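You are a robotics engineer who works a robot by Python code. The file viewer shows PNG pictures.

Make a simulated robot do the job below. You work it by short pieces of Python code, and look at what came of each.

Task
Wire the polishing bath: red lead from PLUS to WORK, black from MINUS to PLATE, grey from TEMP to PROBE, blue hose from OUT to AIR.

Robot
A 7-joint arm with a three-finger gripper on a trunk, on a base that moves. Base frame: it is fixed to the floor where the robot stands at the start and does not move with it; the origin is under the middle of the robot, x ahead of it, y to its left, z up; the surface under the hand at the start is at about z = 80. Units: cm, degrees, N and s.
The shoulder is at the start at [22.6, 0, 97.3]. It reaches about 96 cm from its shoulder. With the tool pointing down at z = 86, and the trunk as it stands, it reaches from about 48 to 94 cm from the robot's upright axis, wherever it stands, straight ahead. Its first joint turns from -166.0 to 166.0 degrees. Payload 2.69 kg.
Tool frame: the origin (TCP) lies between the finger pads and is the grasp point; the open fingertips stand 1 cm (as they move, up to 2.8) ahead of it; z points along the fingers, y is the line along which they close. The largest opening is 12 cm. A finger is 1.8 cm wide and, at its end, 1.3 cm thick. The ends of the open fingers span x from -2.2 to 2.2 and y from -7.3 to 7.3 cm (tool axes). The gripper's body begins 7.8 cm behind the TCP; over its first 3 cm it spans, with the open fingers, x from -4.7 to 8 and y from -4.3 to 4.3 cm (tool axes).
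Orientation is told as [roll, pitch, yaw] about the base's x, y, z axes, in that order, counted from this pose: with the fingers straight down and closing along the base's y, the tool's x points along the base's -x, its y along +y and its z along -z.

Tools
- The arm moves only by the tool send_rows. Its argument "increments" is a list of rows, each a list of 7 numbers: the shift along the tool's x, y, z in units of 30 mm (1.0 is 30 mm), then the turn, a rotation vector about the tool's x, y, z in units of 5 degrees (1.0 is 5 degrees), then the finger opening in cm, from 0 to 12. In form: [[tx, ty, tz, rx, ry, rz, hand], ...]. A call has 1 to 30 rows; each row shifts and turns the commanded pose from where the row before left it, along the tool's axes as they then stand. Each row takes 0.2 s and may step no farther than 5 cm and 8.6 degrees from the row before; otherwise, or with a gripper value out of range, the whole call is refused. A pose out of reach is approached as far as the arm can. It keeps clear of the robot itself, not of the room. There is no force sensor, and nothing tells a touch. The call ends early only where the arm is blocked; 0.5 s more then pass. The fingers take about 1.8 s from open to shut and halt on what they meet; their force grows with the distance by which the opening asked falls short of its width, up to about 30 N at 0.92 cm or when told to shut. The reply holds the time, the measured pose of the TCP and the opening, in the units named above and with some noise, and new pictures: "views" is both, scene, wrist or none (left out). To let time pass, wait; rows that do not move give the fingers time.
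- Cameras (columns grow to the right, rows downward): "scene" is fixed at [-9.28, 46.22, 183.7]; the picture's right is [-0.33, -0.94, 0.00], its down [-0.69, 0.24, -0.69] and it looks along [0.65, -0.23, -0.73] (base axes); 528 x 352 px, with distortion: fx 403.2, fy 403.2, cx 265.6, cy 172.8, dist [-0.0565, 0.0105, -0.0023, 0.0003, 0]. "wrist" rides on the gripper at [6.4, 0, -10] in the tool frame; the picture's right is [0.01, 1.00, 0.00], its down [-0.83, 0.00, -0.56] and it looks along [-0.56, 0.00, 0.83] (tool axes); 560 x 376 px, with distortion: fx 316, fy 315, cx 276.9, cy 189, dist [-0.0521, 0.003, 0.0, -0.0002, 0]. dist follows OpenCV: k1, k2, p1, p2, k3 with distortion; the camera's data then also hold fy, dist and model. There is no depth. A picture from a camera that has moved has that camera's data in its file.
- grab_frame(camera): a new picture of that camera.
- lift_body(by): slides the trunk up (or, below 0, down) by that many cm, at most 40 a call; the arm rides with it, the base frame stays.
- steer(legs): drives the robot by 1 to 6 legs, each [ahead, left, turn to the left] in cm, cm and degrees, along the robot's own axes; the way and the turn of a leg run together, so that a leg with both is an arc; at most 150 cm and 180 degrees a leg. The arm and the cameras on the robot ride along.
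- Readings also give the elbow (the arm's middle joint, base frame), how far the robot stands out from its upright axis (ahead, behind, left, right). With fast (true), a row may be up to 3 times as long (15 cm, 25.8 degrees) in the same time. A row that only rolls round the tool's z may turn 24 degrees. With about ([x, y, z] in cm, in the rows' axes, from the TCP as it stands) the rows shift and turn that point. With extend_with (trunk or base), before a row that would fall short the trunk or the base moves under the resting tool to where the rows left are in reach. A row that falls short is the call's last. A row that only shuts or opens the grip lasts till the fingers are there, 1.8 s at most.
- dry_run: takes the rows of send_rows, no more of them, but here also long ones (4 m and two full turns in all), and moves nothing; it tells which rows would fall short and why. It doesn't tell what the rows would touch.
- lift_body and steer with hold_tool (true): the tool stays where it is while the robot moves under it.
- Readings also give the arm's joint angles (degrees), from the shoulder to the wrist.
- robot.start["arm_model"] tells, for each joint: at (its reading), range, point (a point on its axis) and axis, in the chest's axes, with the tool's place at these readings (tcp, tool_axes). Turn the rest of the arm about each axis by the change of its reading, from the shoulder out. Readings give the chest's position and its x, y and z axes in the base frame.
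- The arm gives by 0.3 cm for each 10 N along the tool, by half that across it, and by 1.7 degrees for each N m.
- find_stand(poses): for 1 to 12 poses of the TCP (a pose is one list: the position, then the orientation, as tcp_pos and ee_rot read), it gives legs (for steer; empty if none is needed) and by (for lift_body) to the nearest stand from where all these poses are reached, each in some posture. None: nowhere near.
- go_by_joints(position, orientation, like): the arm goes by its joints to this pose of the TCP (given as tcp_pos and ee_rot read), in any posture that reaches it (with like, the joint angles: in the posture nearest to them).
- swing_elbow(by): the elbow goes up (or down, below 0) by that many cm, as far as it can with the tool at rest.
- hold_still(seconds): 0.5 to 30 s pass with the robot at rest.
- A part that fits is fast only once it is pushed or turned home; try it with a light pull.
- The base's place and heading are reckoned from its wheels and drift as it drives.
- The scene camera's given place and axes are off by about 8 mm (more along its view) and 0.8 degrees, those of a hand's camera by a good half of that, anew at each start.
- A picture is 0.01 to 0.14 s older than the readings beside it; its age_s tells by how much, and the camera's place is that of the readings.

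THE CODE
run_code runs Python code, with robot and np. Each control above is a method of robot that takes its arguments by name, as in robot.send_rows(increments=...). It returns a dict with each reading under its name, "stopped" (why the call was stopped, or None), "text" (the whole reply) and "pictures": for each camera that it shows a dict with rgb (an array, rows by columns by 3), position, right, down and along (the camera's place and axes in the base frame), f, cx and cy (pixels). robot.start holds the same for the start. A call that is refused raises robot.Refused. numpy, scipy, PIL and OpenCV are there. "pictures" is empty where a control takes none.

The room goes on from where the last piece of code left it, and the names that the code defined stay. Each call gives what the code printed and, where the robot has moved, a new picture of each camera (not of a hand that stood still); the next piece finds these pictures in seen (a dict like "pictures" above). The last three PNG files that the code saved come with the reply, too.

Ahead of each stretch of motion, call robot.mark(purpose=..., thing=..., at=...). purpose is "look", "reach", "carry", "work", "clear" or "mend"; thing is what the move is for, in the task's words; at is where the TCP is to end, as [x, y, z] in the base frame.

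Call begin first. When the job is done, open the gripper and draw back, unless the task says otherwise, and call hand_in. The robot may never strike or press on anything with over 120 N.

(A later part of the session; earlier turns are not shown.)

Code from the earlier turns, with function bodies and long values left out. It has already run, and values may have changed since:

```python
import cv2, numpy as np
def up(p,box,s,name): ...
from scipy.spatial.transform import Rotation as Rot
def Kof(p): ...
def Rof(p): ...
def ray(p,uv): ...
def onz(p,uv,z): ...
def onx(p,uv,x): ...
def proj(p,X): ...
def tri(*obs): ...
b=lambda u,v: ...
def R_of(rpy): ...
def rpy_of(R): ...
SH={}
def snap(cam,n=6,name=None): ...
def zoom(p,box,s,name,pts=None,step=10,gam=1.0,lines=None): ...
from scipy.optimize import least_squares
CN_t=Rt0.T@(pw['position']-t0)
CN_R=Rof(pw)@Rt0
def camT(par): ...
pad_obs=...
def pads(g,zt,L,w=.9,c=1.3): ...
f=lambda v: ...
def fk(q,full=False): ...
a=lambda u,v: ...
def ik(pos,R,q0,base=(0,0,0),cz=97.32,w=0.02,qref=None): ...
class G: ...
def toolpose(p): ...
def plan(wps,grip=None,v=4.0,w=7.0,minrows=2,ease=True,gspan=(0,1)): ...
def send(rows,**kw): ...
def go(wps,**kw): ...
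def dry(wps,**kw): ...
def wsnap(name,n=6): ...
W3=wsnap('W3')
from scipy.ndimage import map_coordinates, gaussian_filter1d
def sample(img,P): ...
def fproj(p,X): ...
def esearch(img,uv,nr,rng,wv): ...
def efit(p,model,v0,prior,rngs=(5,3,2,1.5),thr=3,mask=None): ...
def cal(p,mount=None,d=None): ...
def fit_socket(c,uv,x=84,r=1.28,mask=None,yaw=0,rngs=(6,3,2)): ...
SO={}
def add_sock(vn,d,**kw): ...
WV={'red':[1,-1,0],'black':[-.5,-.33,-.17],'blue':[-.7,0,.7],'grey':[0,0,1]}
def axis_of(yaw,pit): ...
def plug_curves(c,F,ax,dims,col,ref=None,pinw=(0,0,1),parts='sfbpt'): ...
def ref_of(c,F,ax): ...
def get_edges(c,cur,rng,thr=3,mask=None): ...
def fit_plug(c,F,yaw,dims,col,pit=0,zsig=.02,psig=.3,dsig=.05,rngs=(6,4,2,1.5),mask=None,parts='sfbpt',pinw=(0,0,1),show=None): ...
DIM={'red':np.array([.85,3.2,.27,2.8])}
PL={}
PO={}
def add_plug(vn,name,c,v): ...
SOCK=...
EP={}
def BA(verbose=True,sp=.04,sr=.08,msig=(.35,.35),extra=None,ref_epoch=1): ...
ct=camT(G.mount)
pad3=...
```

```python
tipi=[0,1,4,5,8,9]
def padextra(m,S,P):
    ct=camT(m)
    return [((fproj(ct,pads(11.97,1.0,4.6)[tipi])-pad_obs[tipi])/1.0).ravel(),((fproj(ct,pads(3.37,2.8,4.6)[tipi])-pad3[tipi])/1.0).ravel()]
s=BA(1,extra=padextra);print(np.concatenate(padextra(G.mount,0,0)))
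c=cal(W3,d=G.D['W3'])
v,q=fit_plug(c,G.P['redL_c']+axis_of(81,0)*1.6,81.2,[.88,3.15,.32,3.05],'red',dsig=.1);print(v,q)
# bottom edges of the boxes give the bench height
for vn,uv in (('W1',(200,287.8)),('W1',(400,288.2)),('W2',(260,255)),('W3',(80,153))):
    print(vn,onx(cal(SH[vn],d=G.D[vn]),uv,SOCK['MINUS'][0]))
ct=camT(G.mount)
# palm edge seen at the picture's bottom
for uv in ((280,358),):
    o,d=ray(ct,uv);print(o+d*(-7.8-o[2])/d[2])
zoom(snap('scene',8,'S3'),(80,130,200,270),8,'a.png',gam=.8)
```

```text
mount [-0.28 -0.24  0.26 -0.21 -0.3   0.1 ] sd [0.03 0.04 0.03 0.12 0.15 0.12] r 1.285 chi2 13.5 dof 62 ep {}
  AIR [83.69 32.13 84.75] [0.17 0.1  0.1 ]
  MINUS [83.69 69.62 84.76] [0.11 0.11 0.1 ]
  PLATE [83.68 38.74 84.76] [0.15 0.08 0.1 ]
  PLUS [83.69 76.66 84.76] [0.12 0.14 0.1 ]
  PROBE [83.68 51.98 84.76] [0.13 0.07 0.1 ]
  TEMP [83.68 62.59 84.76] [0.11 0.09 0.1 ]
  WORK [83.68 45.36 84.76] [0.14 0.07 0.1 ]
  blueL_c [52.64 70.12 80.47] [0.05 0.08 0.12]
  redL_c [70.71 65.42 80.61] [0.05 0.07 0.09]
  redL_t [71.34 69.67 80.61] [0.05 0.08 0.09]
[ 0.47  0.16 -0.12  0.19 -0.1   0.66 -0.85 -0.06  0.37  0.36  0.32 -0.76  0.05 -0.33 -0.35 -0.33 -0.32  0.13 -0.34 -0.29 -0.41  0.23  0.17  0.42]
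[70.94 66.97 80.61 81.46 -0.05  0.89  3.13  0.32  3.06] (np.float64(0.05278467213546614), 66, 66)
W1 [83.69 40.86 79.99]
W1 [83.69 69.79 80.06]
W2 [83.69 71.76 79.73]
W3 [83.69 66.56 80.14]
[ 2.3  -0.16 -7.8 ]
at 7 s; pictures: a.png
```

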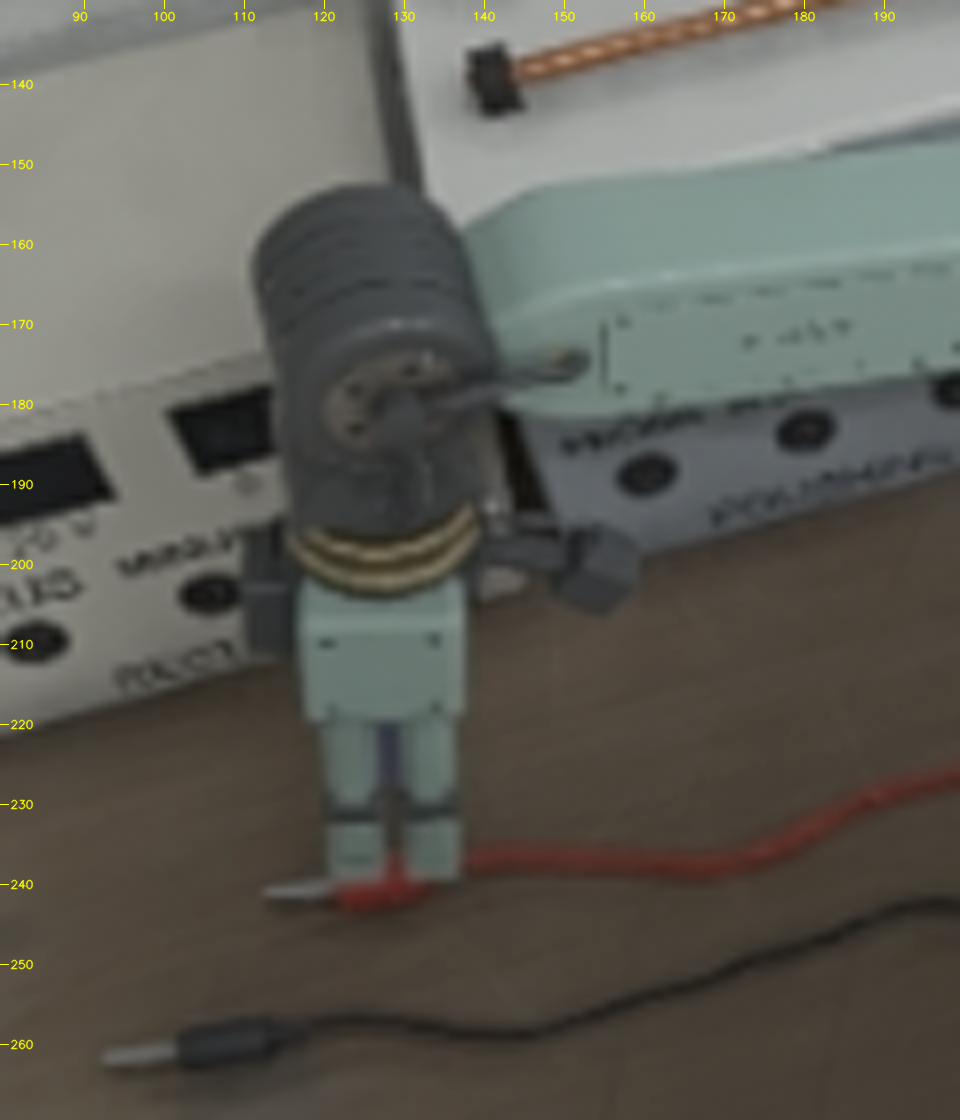

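```python
S3=SH['S3']
def tw(p,X): return p['tcp']+np.atleast_2d(X)@p['R'].T
ref=np.array([[2.2,3.0,2.8],[-2.2,3.0,2.8]])
print(proj(S3,tw(W3,ref)))
off=np.array([129,239.5])-proj(S3,tw(W3,ref)).mean(0);print(off)
L=[]
for z in (-7.8,-10.8,-13.8):
    L.append(proj(S3,tw(W3,[[-2.4,2,z],[-4.7,2,z],[-4.7,-2,z],[-2.4,-2,z]]))+off)
L.append(proj(S3,tw(W3,[[-2.4,4.3,-7.8],[2.4,4.3,-7.8],[2.4,4.3,-13.8],[-2.4,4.3,-13.8],[-2.4,4.3,-7.8]]))+off)
zoom(S3,(95,170,165,250),12,'a.png',gam=.8,lines=L)
```

```text
[[129.43 239.55]
 [113.76 239.84]]
[ 7.4 -0.2]
at 7 s; pictures: a.png
```

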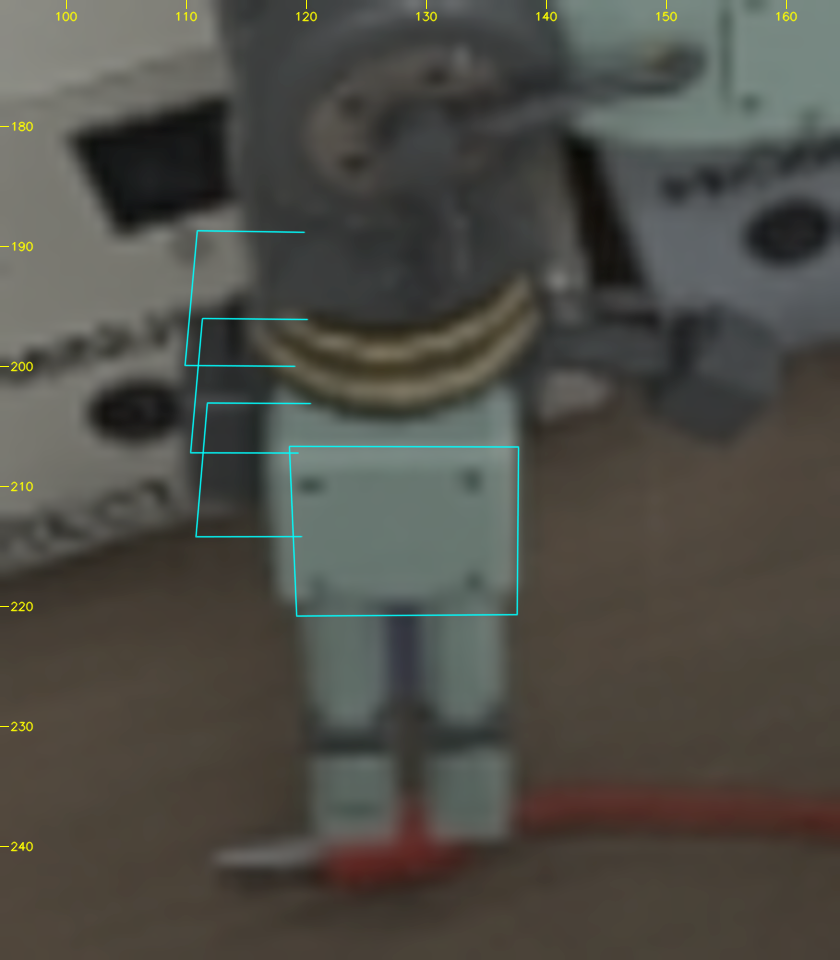

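```python
TH=13.0;ZT=79.74
def grasp_pose(F,yaw,th=TH,ff=2.95,clear=.05):
    a=axis_of(yaw,0);p=np.array(F)-a*ff;p[2]=ZT+2.2*np.sin(np.radians(th))+2.8*np.cos(np.radians(th))+clear
    return p,R_of([0,-th,yaw])
def actual(vn):
    p=SH[vn];d=G.D.get(vn,np.zeros(6));return p['tcp']+d[:3],Rot.from_rotvec(np.radians(d[3:])).as_matrix()@p['R']
def comp(p,R,vn,k=1.0):
    t,Ra=actual(vn);pc,Rc=SH[vn]['cmd']
    dR=Rot.from_matrix(Rc@Ra.T).as_rotvec()*k
    return p+k*(pc-t),Rot.from_rotvec(dR).as_matrix()@R
gp,gR=grasp_pose(v[:3],81.5);print(gp)
robot.mark(purpose="reach",thing="red lead, left plug",at=gp.tolist())
go([comp(gp,gR,'W3',.7)],v=2.0)
W4=wsnap('W4')
c=cal(W4);v4,q=fit_plug(c,v[:3],81.5,v[5:9],'red',dsig=.01,zsig=.3);print(v4,q)
print('in tool',W4['R'].T@(v4[:3]-W4['tcp']),'ahead',(v4[:3]-W4['tcp'])@axis_of(81.5,0))
zoom(W4,(180,40,380,260),5,'a.png',gam=.7)
```

```text
[70.5  64.05 83.01]
t 8.0 cmd [70.46 63.97 82.98] [  0.1  -13.05  81.33] | meas [70.45, 64.0, 83.34] [0.0, -13.4, 81.6] grip 3.37 
  q [6.1, 91.3, -78.2, 99.4, -89.5, 88.3, -168.1] elbow [68.41, 23.28, 98.77] trunk [-55.0, 6.3]
W4 cam-derived [70.33 63.96 83.24] [ -0.02 -13.49  81.61]
[70.92 67.   80.68 81.47 -0.04  0.89  3.14  0.31  3.06] (np.float64(0.061715937077845485), 66, 66)
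in tool [-2.37 -0.09  3.25] ahead 3.0652654215258712
at 8 s; pictures: scene, wrist, a.png
```

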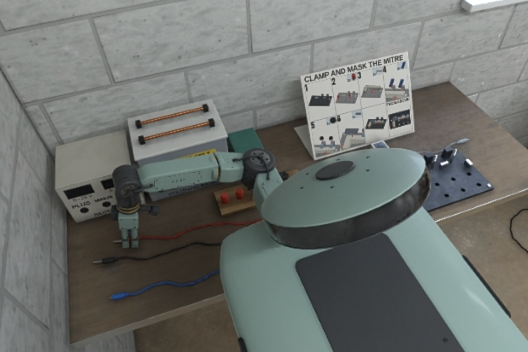

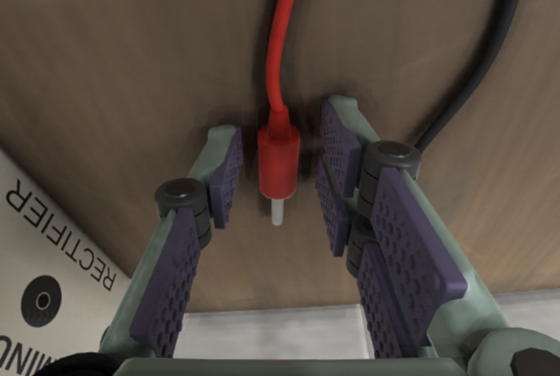

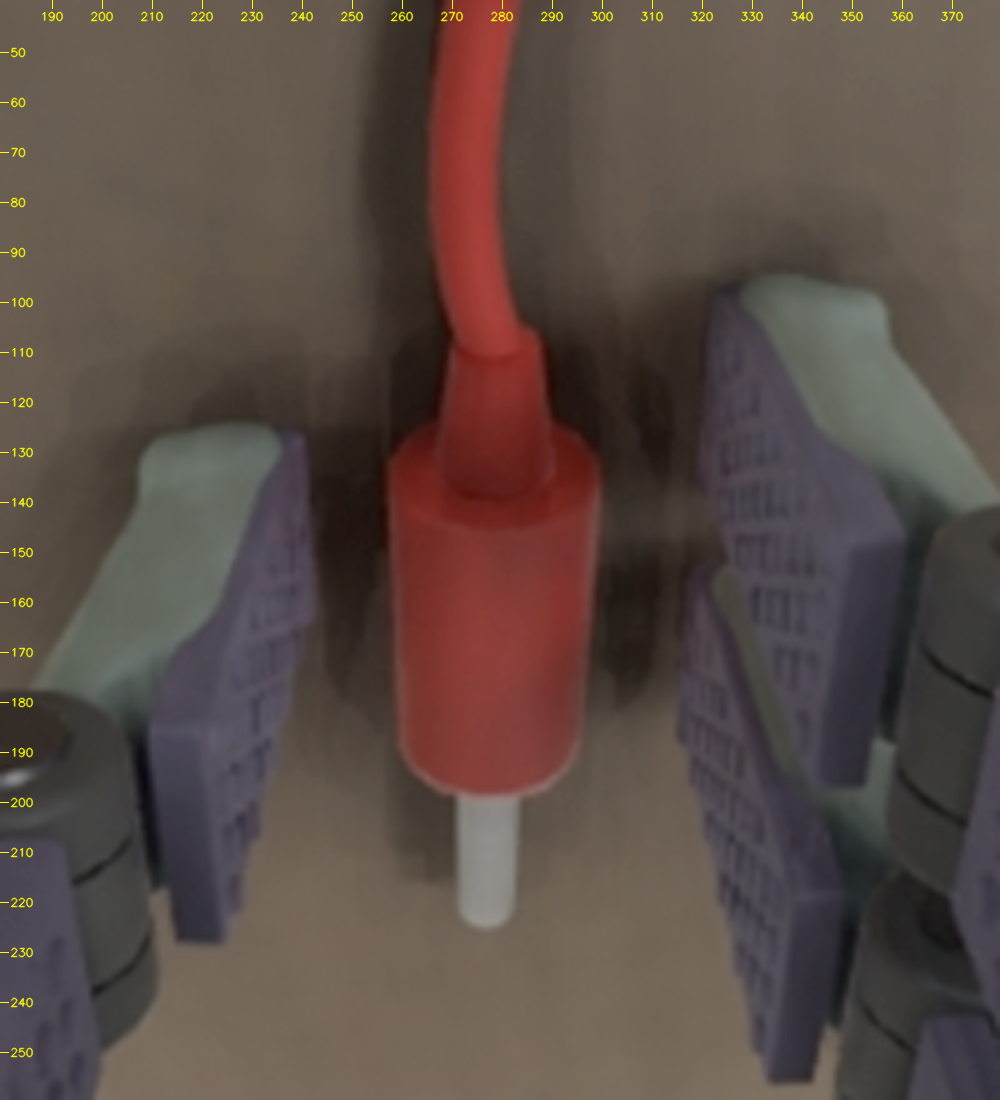

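```python
r=send([[0,0,0,0,0,0,2.3]])
W5=wsnap('W5')
c=cal(W5);v5,q=fit_plug(c,v4[:3],81.5,v[5:9],'red',dsig=.01,zsig=.3);print(v5,q)
print('in tool',W5['R'].T@(v5[:3]-W5['tcp']))
zoom(W5,(180,40,380,260),5,'a.png',gam=.7)
```

```text
t 8.6 cmd [70.46 63.97 82.98] [  0.1  -13.05  81.33] | meas [70.36, 64.14, 83.12] [0.3, -13.3, 81.5] grip 2.28 
  q [6.0, 91.2, -78.2, 99.2, -89.3, 88.3, -168.2] elbow [68.48, 23.26, 98.88] trunk [-55.0, 6.3]
W5 cam-derived [70.27 64.09 83.22] [  0.29 -13.35  81.48]
[70.93 67.06 80.55 81.28  0.09  0.9   3.13  0.32  3.06] (np.float64(0.10758539210210956), 66, 66)
in tool [-2.32 -0.19  3.24]
at 9 s; pictures: scene, wrist, a.png
```

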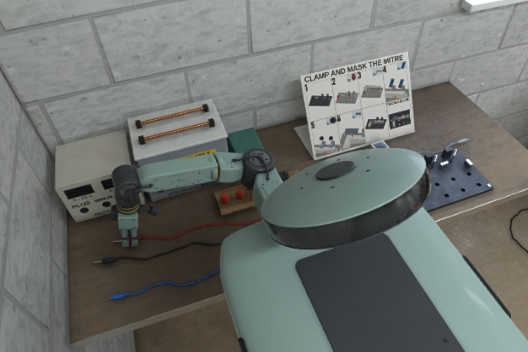

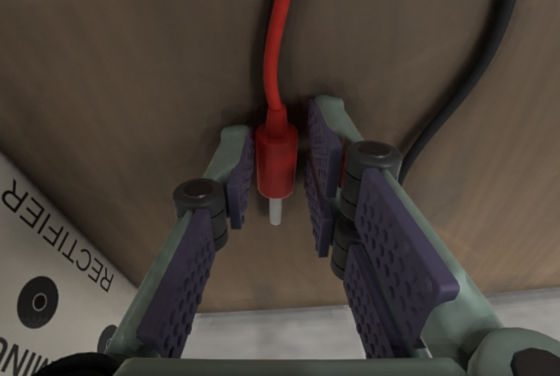

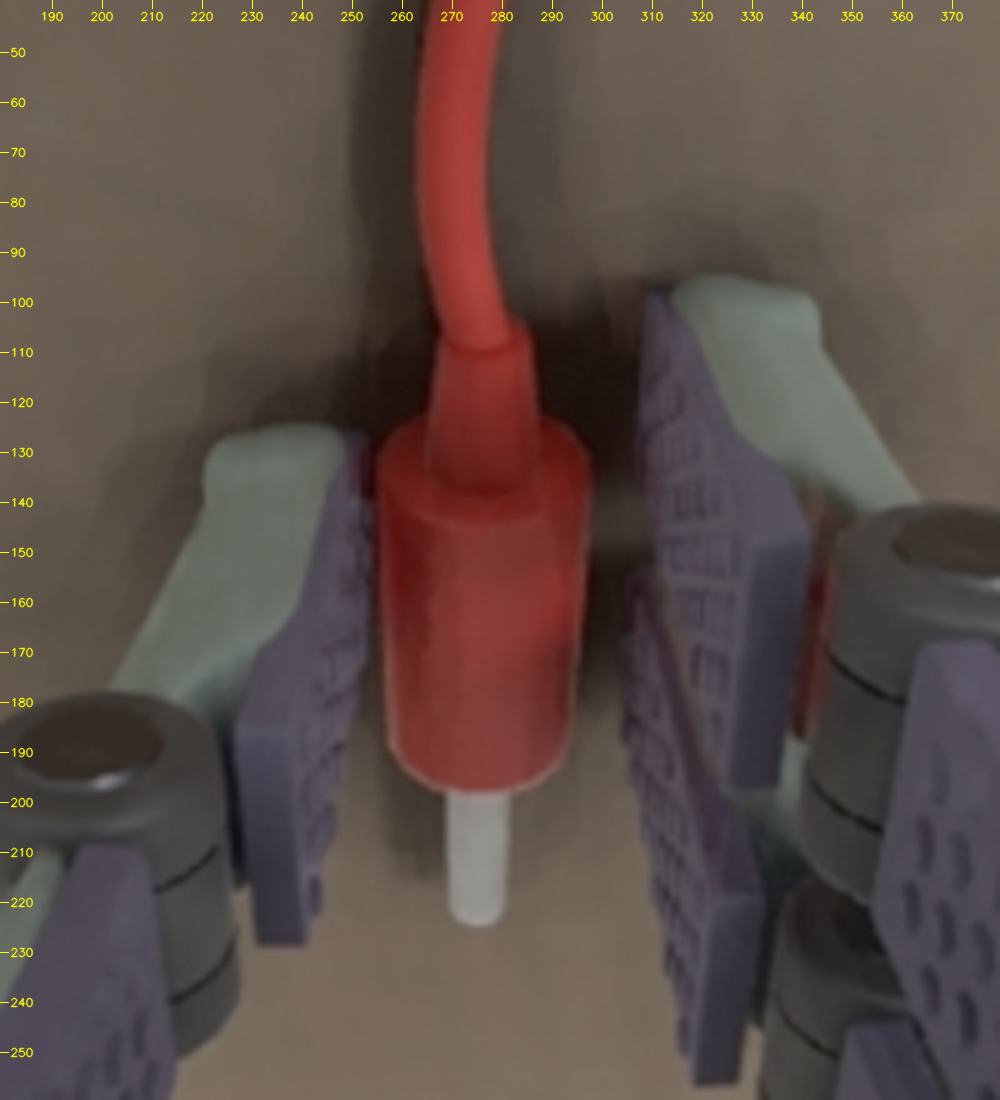

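```python
d=G.R.T@np.array([0.03,0.03,.15])/3
r=send([[*d,0,0,0,1.6],[0,0,0,0,0,0,0]])
W6=wsnap('W6')
c=cal(W6);v6,q=fit_plug(c,v5[:3],81.5,v[5:9],'red',dsig=.01,zsig=.3,psig=3,show='b.png');print(v6,q)
print('in tool',W6['R'].T@(v6[:3]-W6['tcp']),W6['R'].T@axis_of(v6[3],v6[4]))
zoom(W6,(180,40,380,260),5,'a.png',gam=.7)
```

```text
t 9.5 cmd [70.49 64.   83.13] [  0.1  -13.05  81.33] | meas [70.37, 64.01, 83.16] [0.0, -13.2, 81.6] grip 1.8 
  q [6.0, 91.4, -78.3, 99.2, -89.4, 88.4, -168.2] elbow [68.4, 23.37, 98.81] trunk [-55.0, 6.3]
W6 cam-derived [70.46 64.03 83.11] [  0.13 -13.15  81.56]
[70.85 66.93 80.61 81.57 -0.18  0.89  3.13  0.32  3.06] (np.float64(0.1033785059799841), 66, 66)
in tool [-2.29 -0.01  3.13] [-0.97 -0.    0.23]
at 10 s; pictures: scene, wrist, b.png, a.png
```

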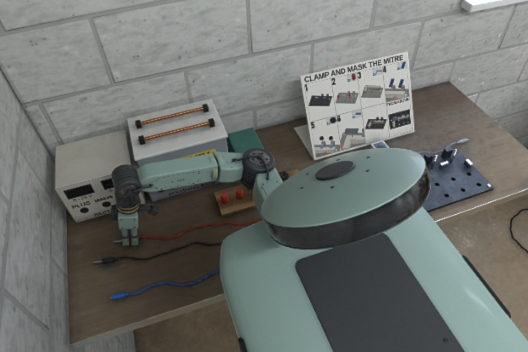

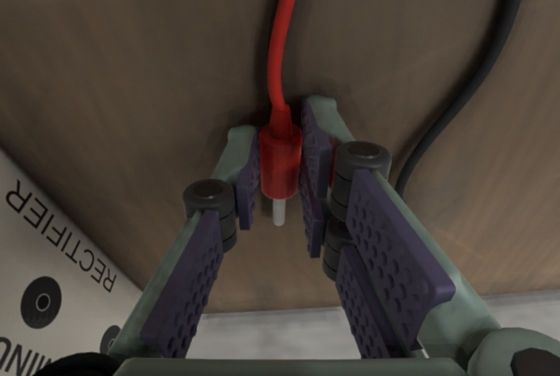

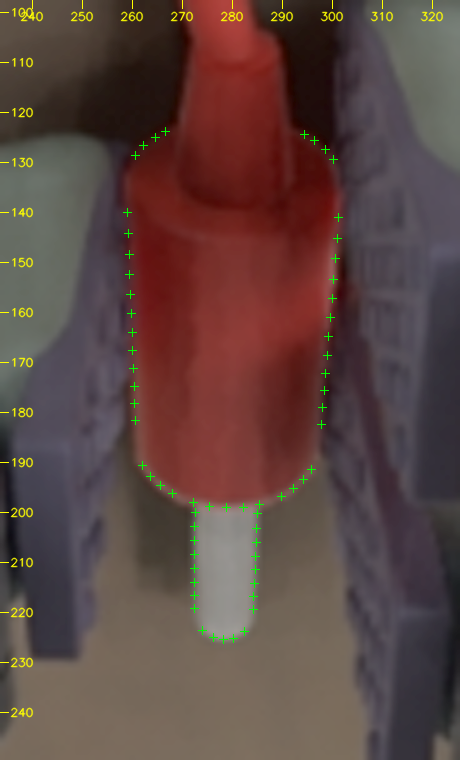

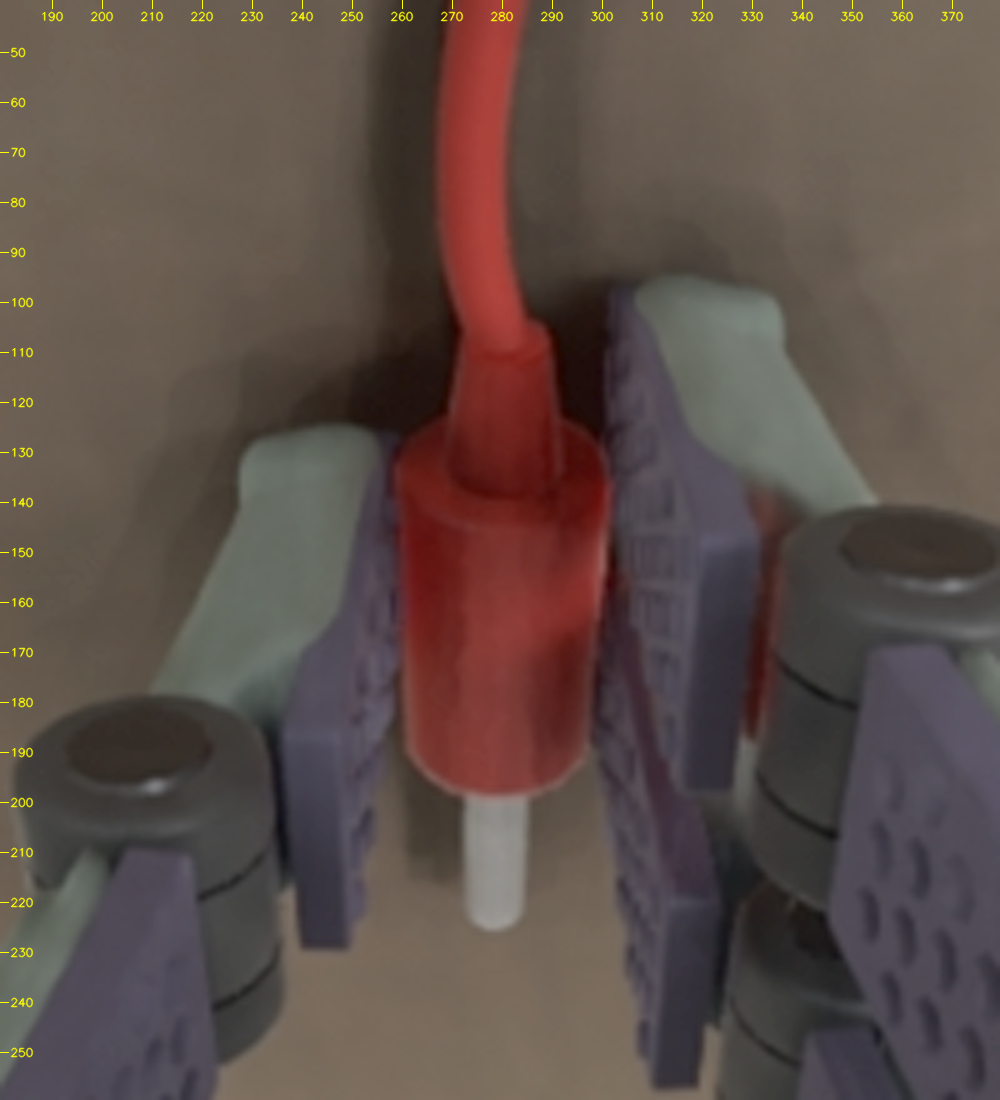

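```python
c=cal(W3,d=G.D['W3'])
print([onz(c,uv,79.75) for uv in [(200,273),(340,264.5),(470,255),(555,249)]])
def inhand(p,v):
    return p['R'].T@(v[:3]-p['tcp']),p['R'].T@axis_of(v[3],v[4])
def ins_pose(S,Ft,at,gap,roll=0,d=(1,0,0)):
    """tool pose that puts the plug's face 'gap' before socket S with its axis along d"""
    d=np.array(d,float);d/=np.linalg.norm(d)
    R=R_of([0,-TH,0]);a=R@at;k=np.cross(a,d);R=Rot.from_rotvec(k/max(np.linalg.norm(k),1e-9)*np.arcsin(np.linalg.norm(k))).as_matrix()@R
    R=Rot.from_rotvec(d*np.radians(roll)).as_matrix()@R
    return np.array(S)-d*gap-R@Ft,R
Ft,at=inhand(W6,v6)
p1,R1=ins_pose(SOCK['PLUS'],Ft,at,5.0,10);p2,R2=ins_pose(SOCK['PLUS'],Ft,at,0,10)
print(p1,rpy_of(R1),p2)
wps=[([70.6,65,87.0],[0,-13,76]),([72.5,71.5,88.5],[5,-13,32]),(p1,R1)]
dry(wps+[(p2,R2)])
q,e,el=ik(p2,R2,np.array(r['joint angles']),(9.55,23.6,0));print(q,e,el)
```

```text
[array([81.07, 84.13, 79.75]), array([66.44, 84.1 , 79.75]), array([53.61, 84.05, 79.75]), array([45.13, 84.23, 79.75])]
[75.74 76.23 87.24] [ 10.27 -13.15  -2.33] [80.74 76.23 87.24]
15 every row is in reach
[ -18.66   99.34  -84.44   58.63  -95.88   87.1  -101.33] 0.00021825610148505311 [ 64.6   38.27 103.5 ]
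at 10 s; pictures: scene, wrist
```

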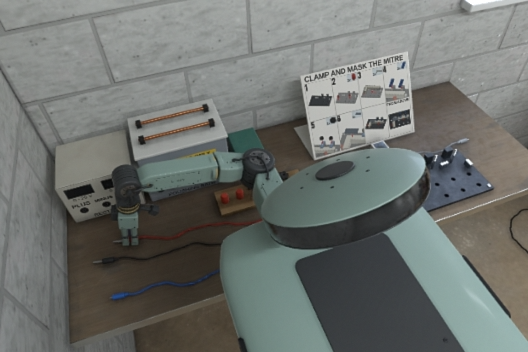

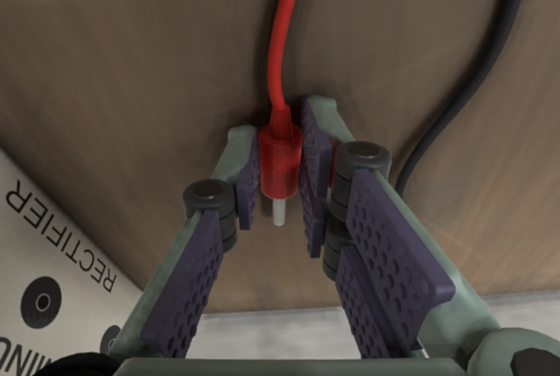

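```python
robot.mark(purpose="carry",thing="red lead to PLUS",at=p2.tolist())
r=go(wps,v=3.5)
W7=wsnap('W7')
zoom(W7,(0,0,560,376),2.5,'a.png',step=20)
def fit_held(p,Ft,at,dims,col,show=None,parts='sfbpt',psig=3,zsig=.15,**kw):
    """fit in a frame that rides with the tool; returns the face centre and the axis in the tool frame"""
    Rv=R_of([0,-TH,0]);c=cal(dict(p,tcp=np.zeros(3),R=Rv));a=Rv@at
    v,q=fit_plug(c,Rv@Ft,np.degrees(np.arctan2(a[1],a[0])),dims,col,pit=np.degrees(np.arcsin(a[2])),dsig=.003,zsig=zsig,psig=psig,show=show,parts=parts,**kw)
    print('held',v,q);return Rv.T@v[:3],Rv.T@axis_of(v[3],v[4])
DIM['red']=np.array([.89,3.13,.315,3.06])
F6,a6=fit_held(W6,Ft,at,DIM['red'],'red')
F7,a7=fit_held(W7,Ft,at,DIM['red'],'red',show='b.png')
print(F6,a6,F7,a7)
print(fproj(cal(W7),np.array([SOCK[k] for k in ('PLUS','MINUS','TEMP')])))
```

```text
t 12.8 cmd [75.74 76.23 87.24] [ 10.27 -13.15  -2.33] | meas [75.93, 76.45, 87.35] [10.5, -13.4, -2.3] grip 1.8 
  q [-16.7, 99.0, -82.8, 69.8, -97.0, 89.0, -92.5] elbow [65.17, 37.11, 103.36] trunk [-55.0, 6.3]
W7 cam-derived [75.75 76.49 87.31] [ 10.44 -13.41  -2.34]
held [ 2.91 -0.01 -2.51 -0.02 -0.43  0.89  3.13  0.32  3.06] (np.float64(0.11946907795940516), 66, 66)
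held [ 3.02 -0.   -2.61  0.44  0.35  0.88  3.13  0.34  3.06] (np.float64(0.1722290147787918), 61, 66)
[-2.27 -0.01  3.1 ] [-0.97 -0.    0.23] [-2.36 -0.    3.22] [-0.98  0.01  0.22]
[[273.14 240.28]
 [153.3  257.14]
 [ 27.58 273.94]]
at 13 s; pictures: scene, wrist, a.png, b.png
```

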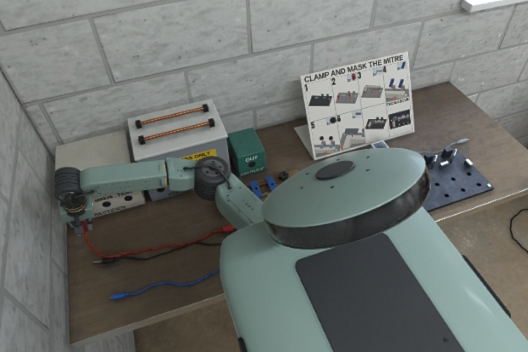

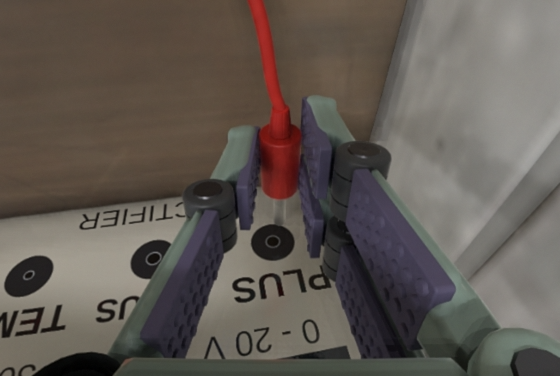

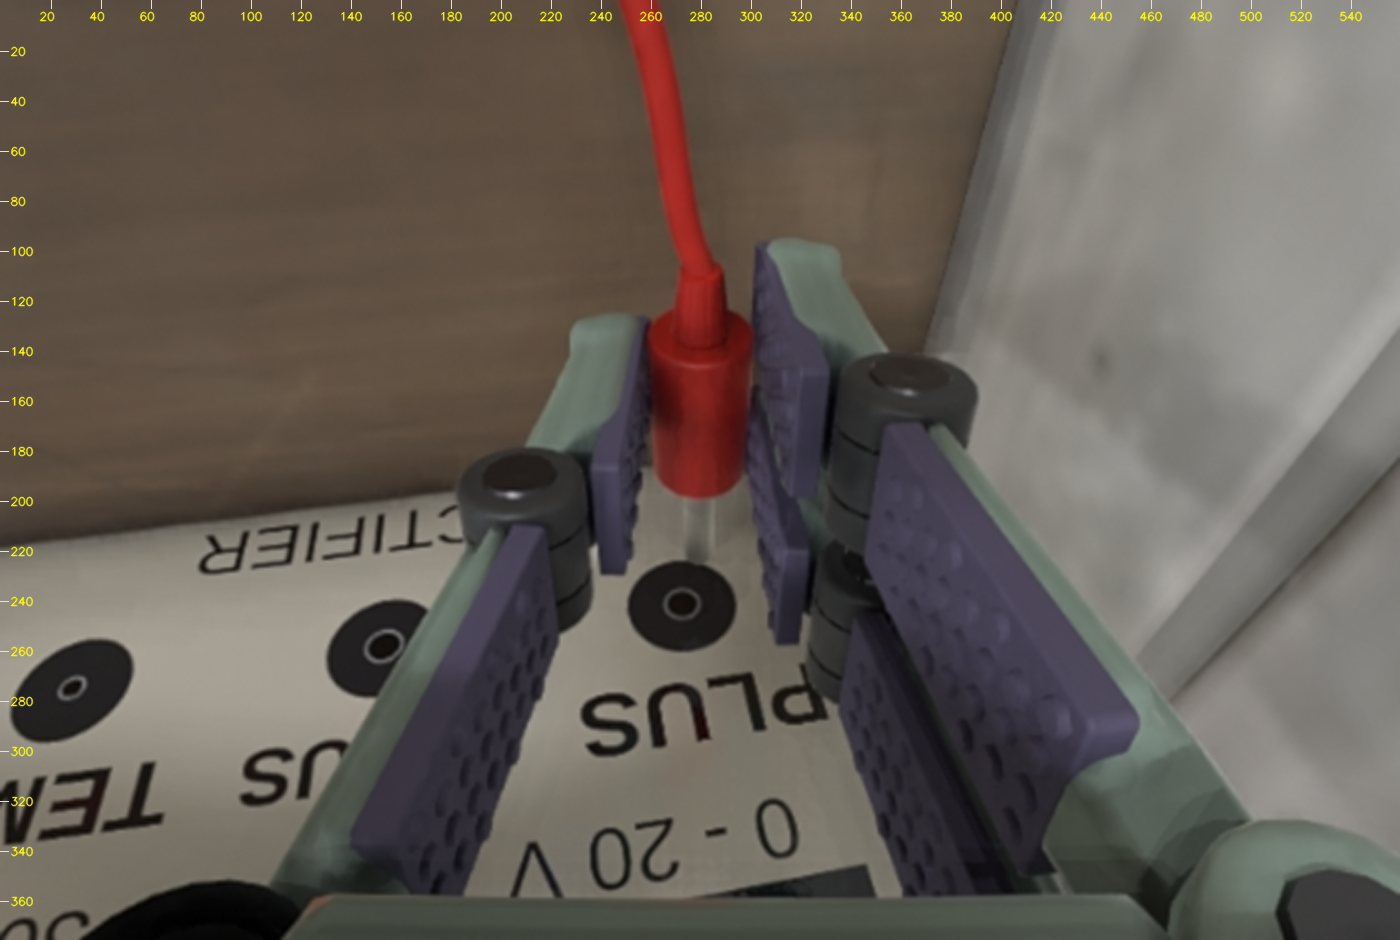

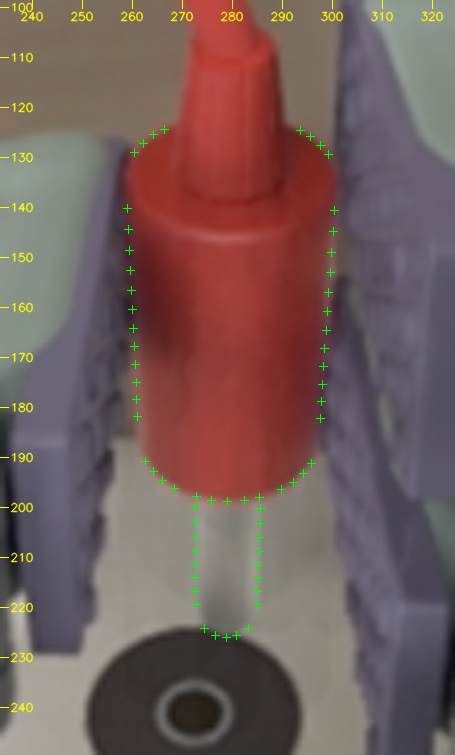

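```python
def auto_sock(vn,names,mask=None,rngs=(6,3,2)):
    c=cal(SH[vn])
    for k in names:
        uv=fproj(c,np.array(SOCK[k]))[0]
        u,ar,q,ob=fit_socket(c,uv,x=SOCK[k][0],r=G.sr,mask=mask,rngs=rngs);SO[vn,k]=(u,ar);print(vn,k,'pred',uv,'got',u,round(ar,4),np.round(q,2))
auto_sock('W7',['PLUS'],mask=lambda uv:~((abs(uv[:,0]-279)<8)&(uv[:,1]<230)))
auto_sock('W7',['TEMP']);auto_sock('W4',['MINUS']);auto_sock('W5',['MINUS']);auto_sock('W6',['MINUS'])
add_plug('W4','redL',cal(W4),v4);add_plug('W5','redL',cal(W5),v5)
s=BA(2,extra=padextra)
def misalign(vn,k,Ft,at,Lp):
    t,R=actual(vn);F=t+R@Ft;a=R@at;tip=F+a*Lp;S=SOCK[k]
    print('tip-socket',tip-S,'axis',a,'face gap',round(S[0]-F[0],2));return tip-S,a
def held_from_table(vn,z,dims,col,Ft,at,psig=.3,**kw):
    t,R=actual(vn);c=cal(SH[vn],d=G.D.get(vn));F=t+R@Ft;F[2]=z;a=R@at
    v,q=fit_plug(c,F,np.degrees(np.arctan2(a[1],a[0])),dims,col,dsig=.03,zsig=.01,psig=psig,**kw);print(v,q)
    return R.T@(v[:3]-t),R.T@axis_of(v[3],v[4])
Ft,at=held_from_table('W6',G.P['redL_c'][2],DIM['red'],'red',Ft,at);print(Ft,at)
misalign('W7','PLUS',Ft,at,3.06)
```

```text
W7 PLUS pred [273.14 240.28] got [272.34 241.24] 0.0674 [ 0.06 41.   48.  ]
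W7 TEMP pred [ 27.58 273.94] got [ 28.63 274.93] 0.0568 [ 0.07 48.   48.  ]
W4 MINUS pred [ 42.15 299.15] got [ 42.21 300.26] 0.0623 [ 0.05 48.   48.  ]
W5 MINUS pred [ 37.68 301.83] got [ 38.74 301.37] 0.0625 [ 0.05 48.   48.  ]
W6 MINUS pred [ 40.22 302.52] got [ 42.12 301.58] 0.0627 [ 0.04 48.   48.  ]
mount [-0.26 -0.2   0.23 -0.19 -0.16  0.13] sd [0.03 0.03 0.03 0.11 0.1  0.11] r 1.293 chi2 31.9 dof 85 ep {}
  AIR [83.75 32.07 84.8 ] [0.12 0.07 0.06]
  MINUS [83.67 69.58 84.8 ] [0.04 0.04 0.05]
  PLATE [83.74 38.7  84.8 ] [0.1  0.06 0.06]
  PLUS [83.64 76.58 84.81] [0.06 0.05 0.05]
  PROBE [83.7  51.96 84.8 ] [0.07 0.04 0.06]
  TEMP [83.7  62.58 84.79] [0.04 0.04 0.06]
  WORK [83.72 45.32 84.8 ] [0.08 0.05 0.06]
  blueL_c [52.66 70.1  80.47] [0.04 0.07 0.11]
  redL_c [70.69 65.38 80.68] [0.03 0.04 0.06]
  redL_t [71.33 69.62 80.68] [0.03 0.05 0.05]
  d W1 [ 0.01  0.06  0.01  0.05 -0.02  0.06]
  d W2 [-0.    0.02  0.03 -0.03 -0.01  0.01]
  d W3 [-0.03 -0.01 -0.04 -0.02  0.04 -0.01]
  d W4 [ 0.   -0.02 -0.05 -0.02  0.01  0.  ]
  d W5 [ 0.   -0.03  0.02  0.01 -0.04  0.01]
  d W6 [ 0.05 -0.01  0.04  0.02 -0.03 -0.02]
  d W7 [-0.03  0.   -0.02  0.01  0.02 -0.02]
[70.9  66.9  80.68 81.45 -0.07  0.89  3.13  0.32  3.06] (np.float64(0.09999986621355188), 66, 66)
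[-2.27 -0.01  3.1 ] [-0.97 -0.    0.23]
tip-socket [-1.83  0.32  0.07] axis [ 1.   -0.    0.01] face gap 4.89
at 13 s; pictures: none, as the robot has not moved
```

```python
def servo(vn,k,Ft,at,Lp,gap,fixrot=True,d=(1,0,0),dz=0,dy=0):
    """commanded pose that puts the held plug on the socket's axis with its face 'gap' before it"""
    t,R=actual(vn);d=np.array(d,float);a=R@at
    dR=Rot.from_rotvec(np.cross(a,d)).as_matrix() if fixrot else np.eye(3)
    Rn=dR@R;tipT=Ft+at*Lp
    tn=SOCK[k]+np.array([0,dy,dz])+d*(Lp-gap)-Rn@tipT
    pc,Rc=SH[vn]['cmd'];return pc+(tn-t),dR@Rc
r=go([servo('W7','PLUS',Ft,at,3.06,3.4)],v=1.5)
W8=wsnap('W8')
auto_sock('W8',['PLUS'],mask=lambda uv:~((abs(uv[:,0]-279)<9)&(uv[:,1]<230)))
s=BA(0,extra=padextra);print(SOCK['PLUS'],G.D['W8'])
misalign('W8','PLUS',Ft,at,3.06)
zoom(W8,(230,160,330,270),9,'a.png',gam=.8)
```

```text
t 13.6 cmd [77.25 75.9  87.2 ] [ 10.26 -12.84  -2.26] | meas [77.23, 75.98, 87.22] [10.7, -12.9, -2.3] grip 1.8 
  q [-16.3, 98.8, -82.7, 67.8, -96.7, 88.6, -94.7] elbow [65.28, 36.99, 102.66] trunk [-55.0, 6.3]
W8 cam-derived [77.05 76.02 87.21] [ 10.52 -12.89  -2.41]
W8 PLUS pred [280.9  229.43] got [280.03 229.21] 0.0719 [ 0.05 41.   48.  ]
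[83.6  76.56 84.83] [ 0.01  0.02  0.    0.   -0.    0.01]
tip-socket [-0.48 -0.1  -0.09] axis [ 1. -0. -0.] face gap 3.54
at 14 s; pictures: scene, wrist, a.png
```

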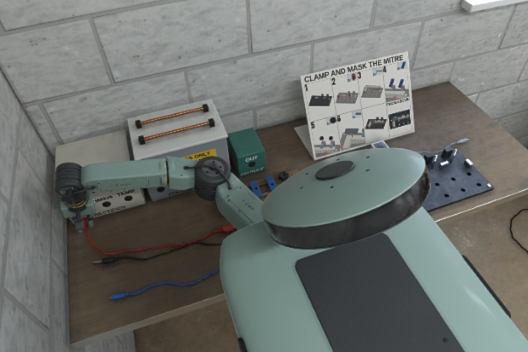

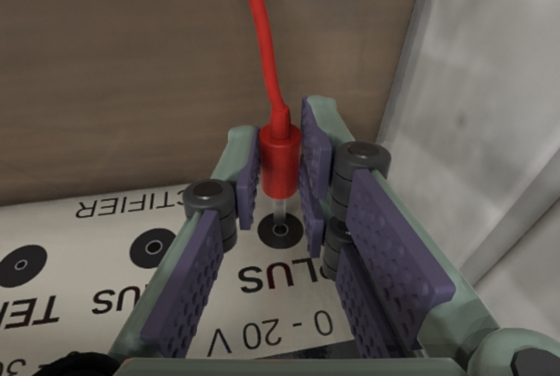

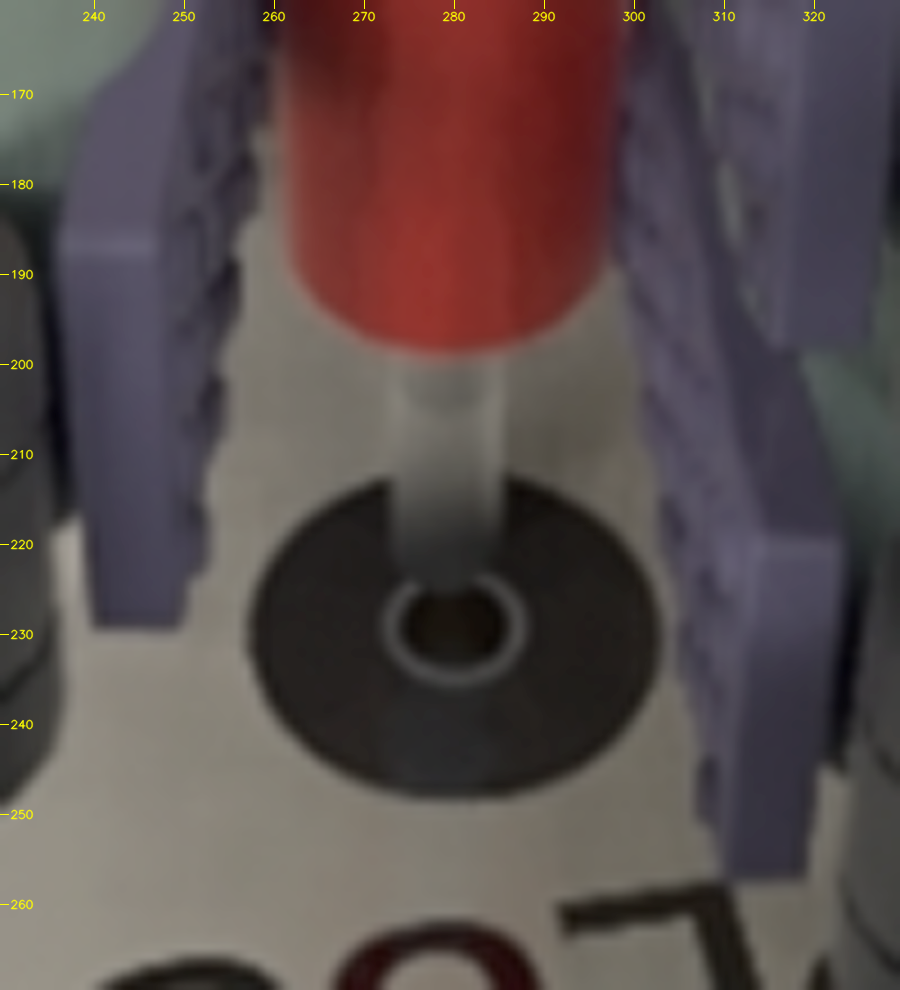

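```python
robot.mark(purpose="work",thing="red plug into PLUS",at=servo('W8','PLUS',Ft,at,3.06,0,False)[0].tolist())
def pdiff(A,B,box=(262,125,298,200)):
    x0,y0,x1,y1=box;f=lambda p:(p['rgb'][y0:y1,x0:x1].astype(np.float32)@np.array([1,-1,0],np.float32))
    return cv2.phaseCorrelate(f(A),f(B))
r=go([servo('W8','PLUS',Ft,at,3.06,3.15,False,dy=-.02,dz=-.02),servo('W8','PLUS',Ft,at,3.06,1.6,False,dy=-.02,dz=-.02)],v=.6)
W9=wsnap('W9')
def sockrel(vn,k,Ft,at,mask=None):
    """where the socket stands against the held plug's face, from this picture alone (panel x taken as known)"""
    p=SH[vn];c=cal(p);uv=fproj(c,np.array(SOCK[k]))[0]
    u,ar,q,ob=fit_socket(c,uv,x=SOCK[k][0],r=G.sr,mask=mask,rngs=(5,3,2))
    F=p['tcp']+p['R']@Ft;X=onz(c,u,F[2]);print('socket px',u,'pred',uv,np.round(q,2),'| gap by picture',round(X[0]-F[0],2),'dy',round(X[1]-F[1],2),'| by readings',SOCK[k]-F)
sockrel('W9','PLUS',Ft,at,mask=lambda uv:(uv[:,1]>202))
F9,a9=fit_held(W9,Ft,at,DIM['red'],'red',parts='sfb',zsig=.03)
zoom(W9,(220,100,340,260),7,'a.png',gam=.8)
```

```text
t 15.0 cmd [79.18 75.98 87.27] [ 10.26 -12.84  -2.26] | meas [79.12, 76.08, 87.26] [10.3, -12.5, -2.4] grip 1.8 
  q [-17.6, 98.8, -82.9, 62.8, -96.4, 88.4, -98.3] elbow [64.86, 37.8, 103.6] trunk [-55.0, 6.3]
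W9 cam-derived [79.02 76.18 87.29] [ 10.44 -12.56  -2.51]
socket px [278.41 208.47] pred [278.97 207.64] [ 0.25 30.   48.  ] | gap by picture 1.75 dy -0.02 | by readings [1.64 0.01 0.04]
held [ 2.99 -0.02 -2.53 -0.02  1.9   0.88  3.13  0.32  3.06] (np.float64(0.13277020515955038), 45, 45)
at 15 s; pictures: scene, wrist, a.png
```

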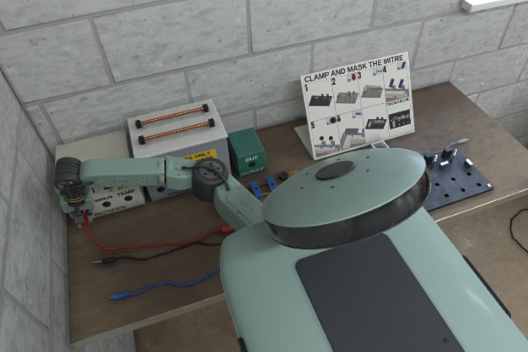

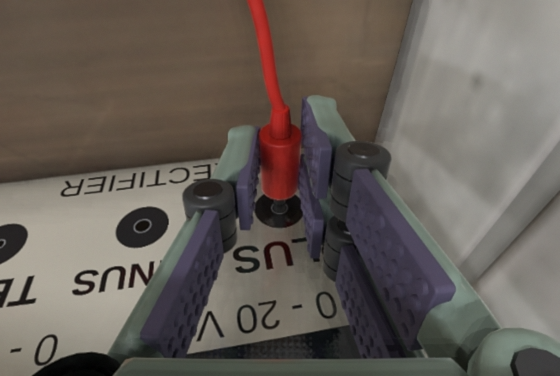

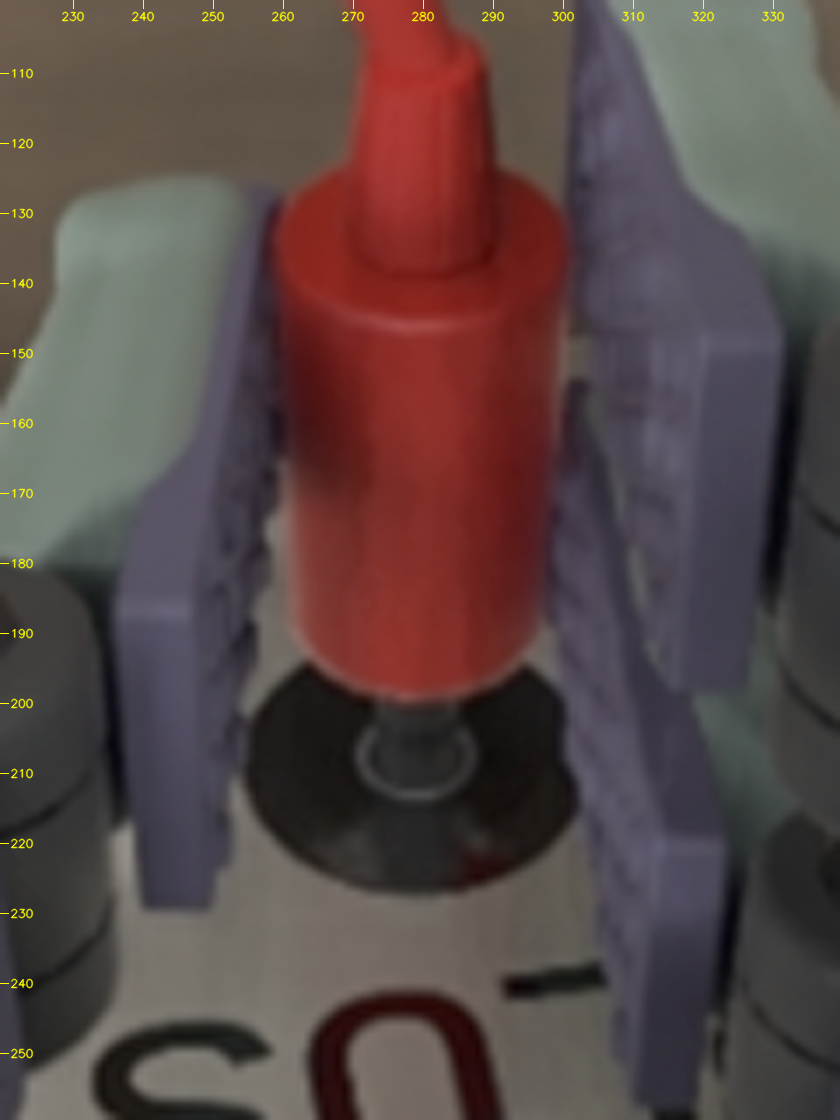

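```python
def shift(d,**kw): return go([(G.pos+np.array(d,float),G.R)],**kw)
r=shift([1.95,0,0],v=.6)
W10=wsnap('W10')
def nb(vn,names,Ft,k0):
    """gap of the held plug's face to the panel, by readings and by the neighbour sockets in the picture"""
    p=SH[vn];c=cal(p);F=p['tcp']+p['R']@Ft;print('by readings: socket-face',SOCK[k0]-F)
    for k in names:
        uv=fproj(c,np.array(SOCK[k]))[0]
        u,ar,q,ob=fit_socket(c,uv,x=SOCK[k][0],r=G.sr);X=onz(c,u,SOCK[k][2]);print(' ',k,uv,u,np.round(q,2),'seen at',X-SOCK[k])
nb('W10',['MINUS'],Ft,'PLUS')
F9,a9=fit_held(W10,Ft,at,DIM['red'],'red',parts='sfb',zsig=.03)
zoom(W10,(220,100,340,260),7,'a.png',gam=.8)
```

```text
t 16.3 cmd [81.13 75.98 87.27] [ 10.26 -12.84  -2.26] | meas [80.88, 76.15, 87.36] [10.2, -12.2, -2.4] grip 1.8 
  q [-18.8, 98.8, -83.2, 58.2, -96.2, 88.0, -101.8] elbow [64.88, 38.57, 103.05] trunk [-55.0, 6.3]
W10 cam-derived [80.65 76.17 87.39] [ 10.18 -12.22  -2.34]
by readings: socket-face [-0.05 -0.02 -0.04]
  MINUS [130.59 202.12] [130.38 203.92] [ 0.07 48.   48.  ] seen at [ 0.12 -0.05  0.  ]
held [ 3.05 -0.03 -2.58 -0.45  2.92  0.89  3.13  0.32  3.06] (np.float64(0.1281315230172167), 45, 45)
at 16 s; pictures: scene, wrist, a.png
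```

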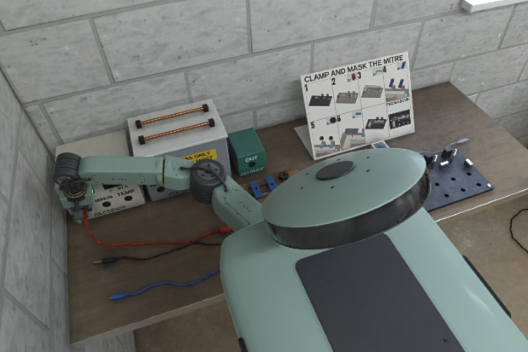

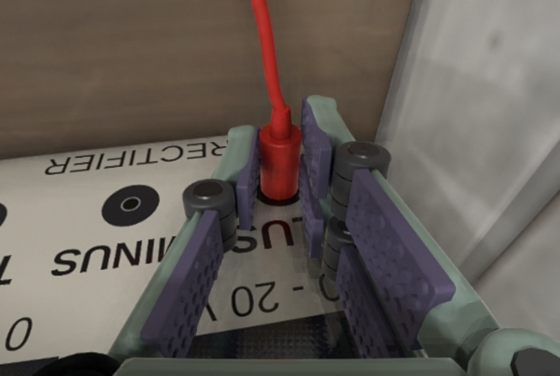

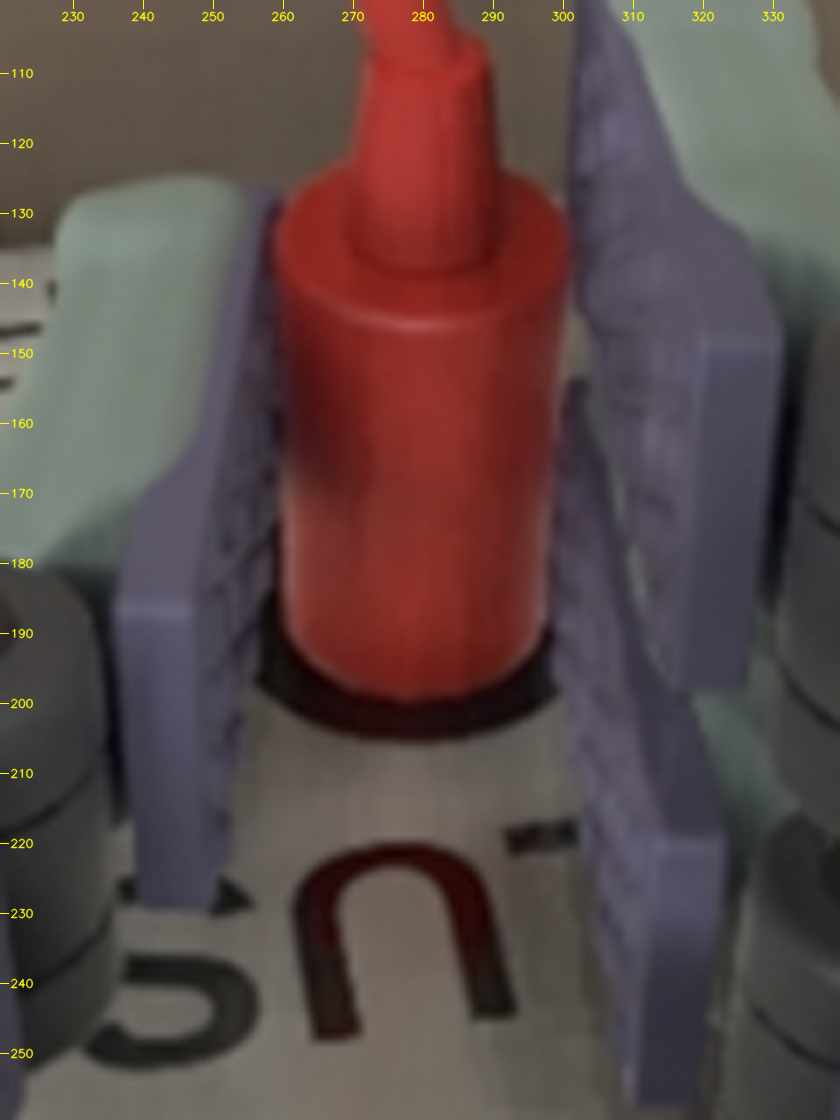

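```python
def flush(vn,Ft,at,dims,col,an=30):
    """gap between the held plug's face and the socket disc, from the two arcs in this picture"""
    p=SH[vn];c=cal(p);a=p['R']@at;F=p['tcp']+p['R']@Ft
    w=c['position']-F;e1=w-a*(w@a);e1/=np.linalg.norm(e1);e2=np.cross(a,e1);A=np.radians(np.linspace(-an,an,15))
    N=np.outer(np.cos(A),e1)+np.outer(np.sin(A),e2);T=np.cross(a,N);out=[]
    for r_,wv in ((dims[0],WV[col]),(G.sr,[-.33]*3)):
        m=lambda v:(F+a*v[0]+e2*v[1]+N*r_,T,np.tile(a,(15,1)),np.tile(np.array(wv,float),(15,1)))
        v,ob,q=efit(c,m,[0,0],lambda v:[v[1]/.1],(3,2,1.5),thr=1.5);out.append(v[0])
    print(vn,'plug face',round(out[0],3),'disc',round(out[1],3),'gap',round(out[1]-out[0],3));return out
flush('W10',Ft,at,DIM['red'],'red')
r=shift([-.45,0,0],v=.4)
W11=wsnap('W11');nb('W11',['MINUS'],Ft,'PLUS');flush('W11',Ft,at,DIM['red'],'red')
zoom(W11,(220,100,340,260),7,'a.png',gam=.8)
```

```text
W10 plug face 0.003 disc 0.027 gap 0.025
t 17.7 cmd [80.68 75.98 87.27] [ 10.26 -12.84  -2.26] | meas [80.7, 76.08, 87.29] [10.7, -13.1, -2.2] grip 1.8 
  q [-18.0, 98.8, -83.3, 60.0, -96.9, 87.4, -100.8] elbow [64.73, 37.84, 103.22] trunk [-55.0, 6.3]
W11 cam-derived [80.61 76.19 87.13] [ 10.67 -13.34  -2.36]
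by readings: socket-face [ 0.02 -0.02  0.07]
  MINUS [130.27 205.36] [130.09 204.61] [ 0.07 48.   48.  ] seen at [-0.05  0.01  0.  ]
W11 plug face 0.002 disc 0.054 gap 0.051
at 18 s; pictures: scene, wrist, a.png
```

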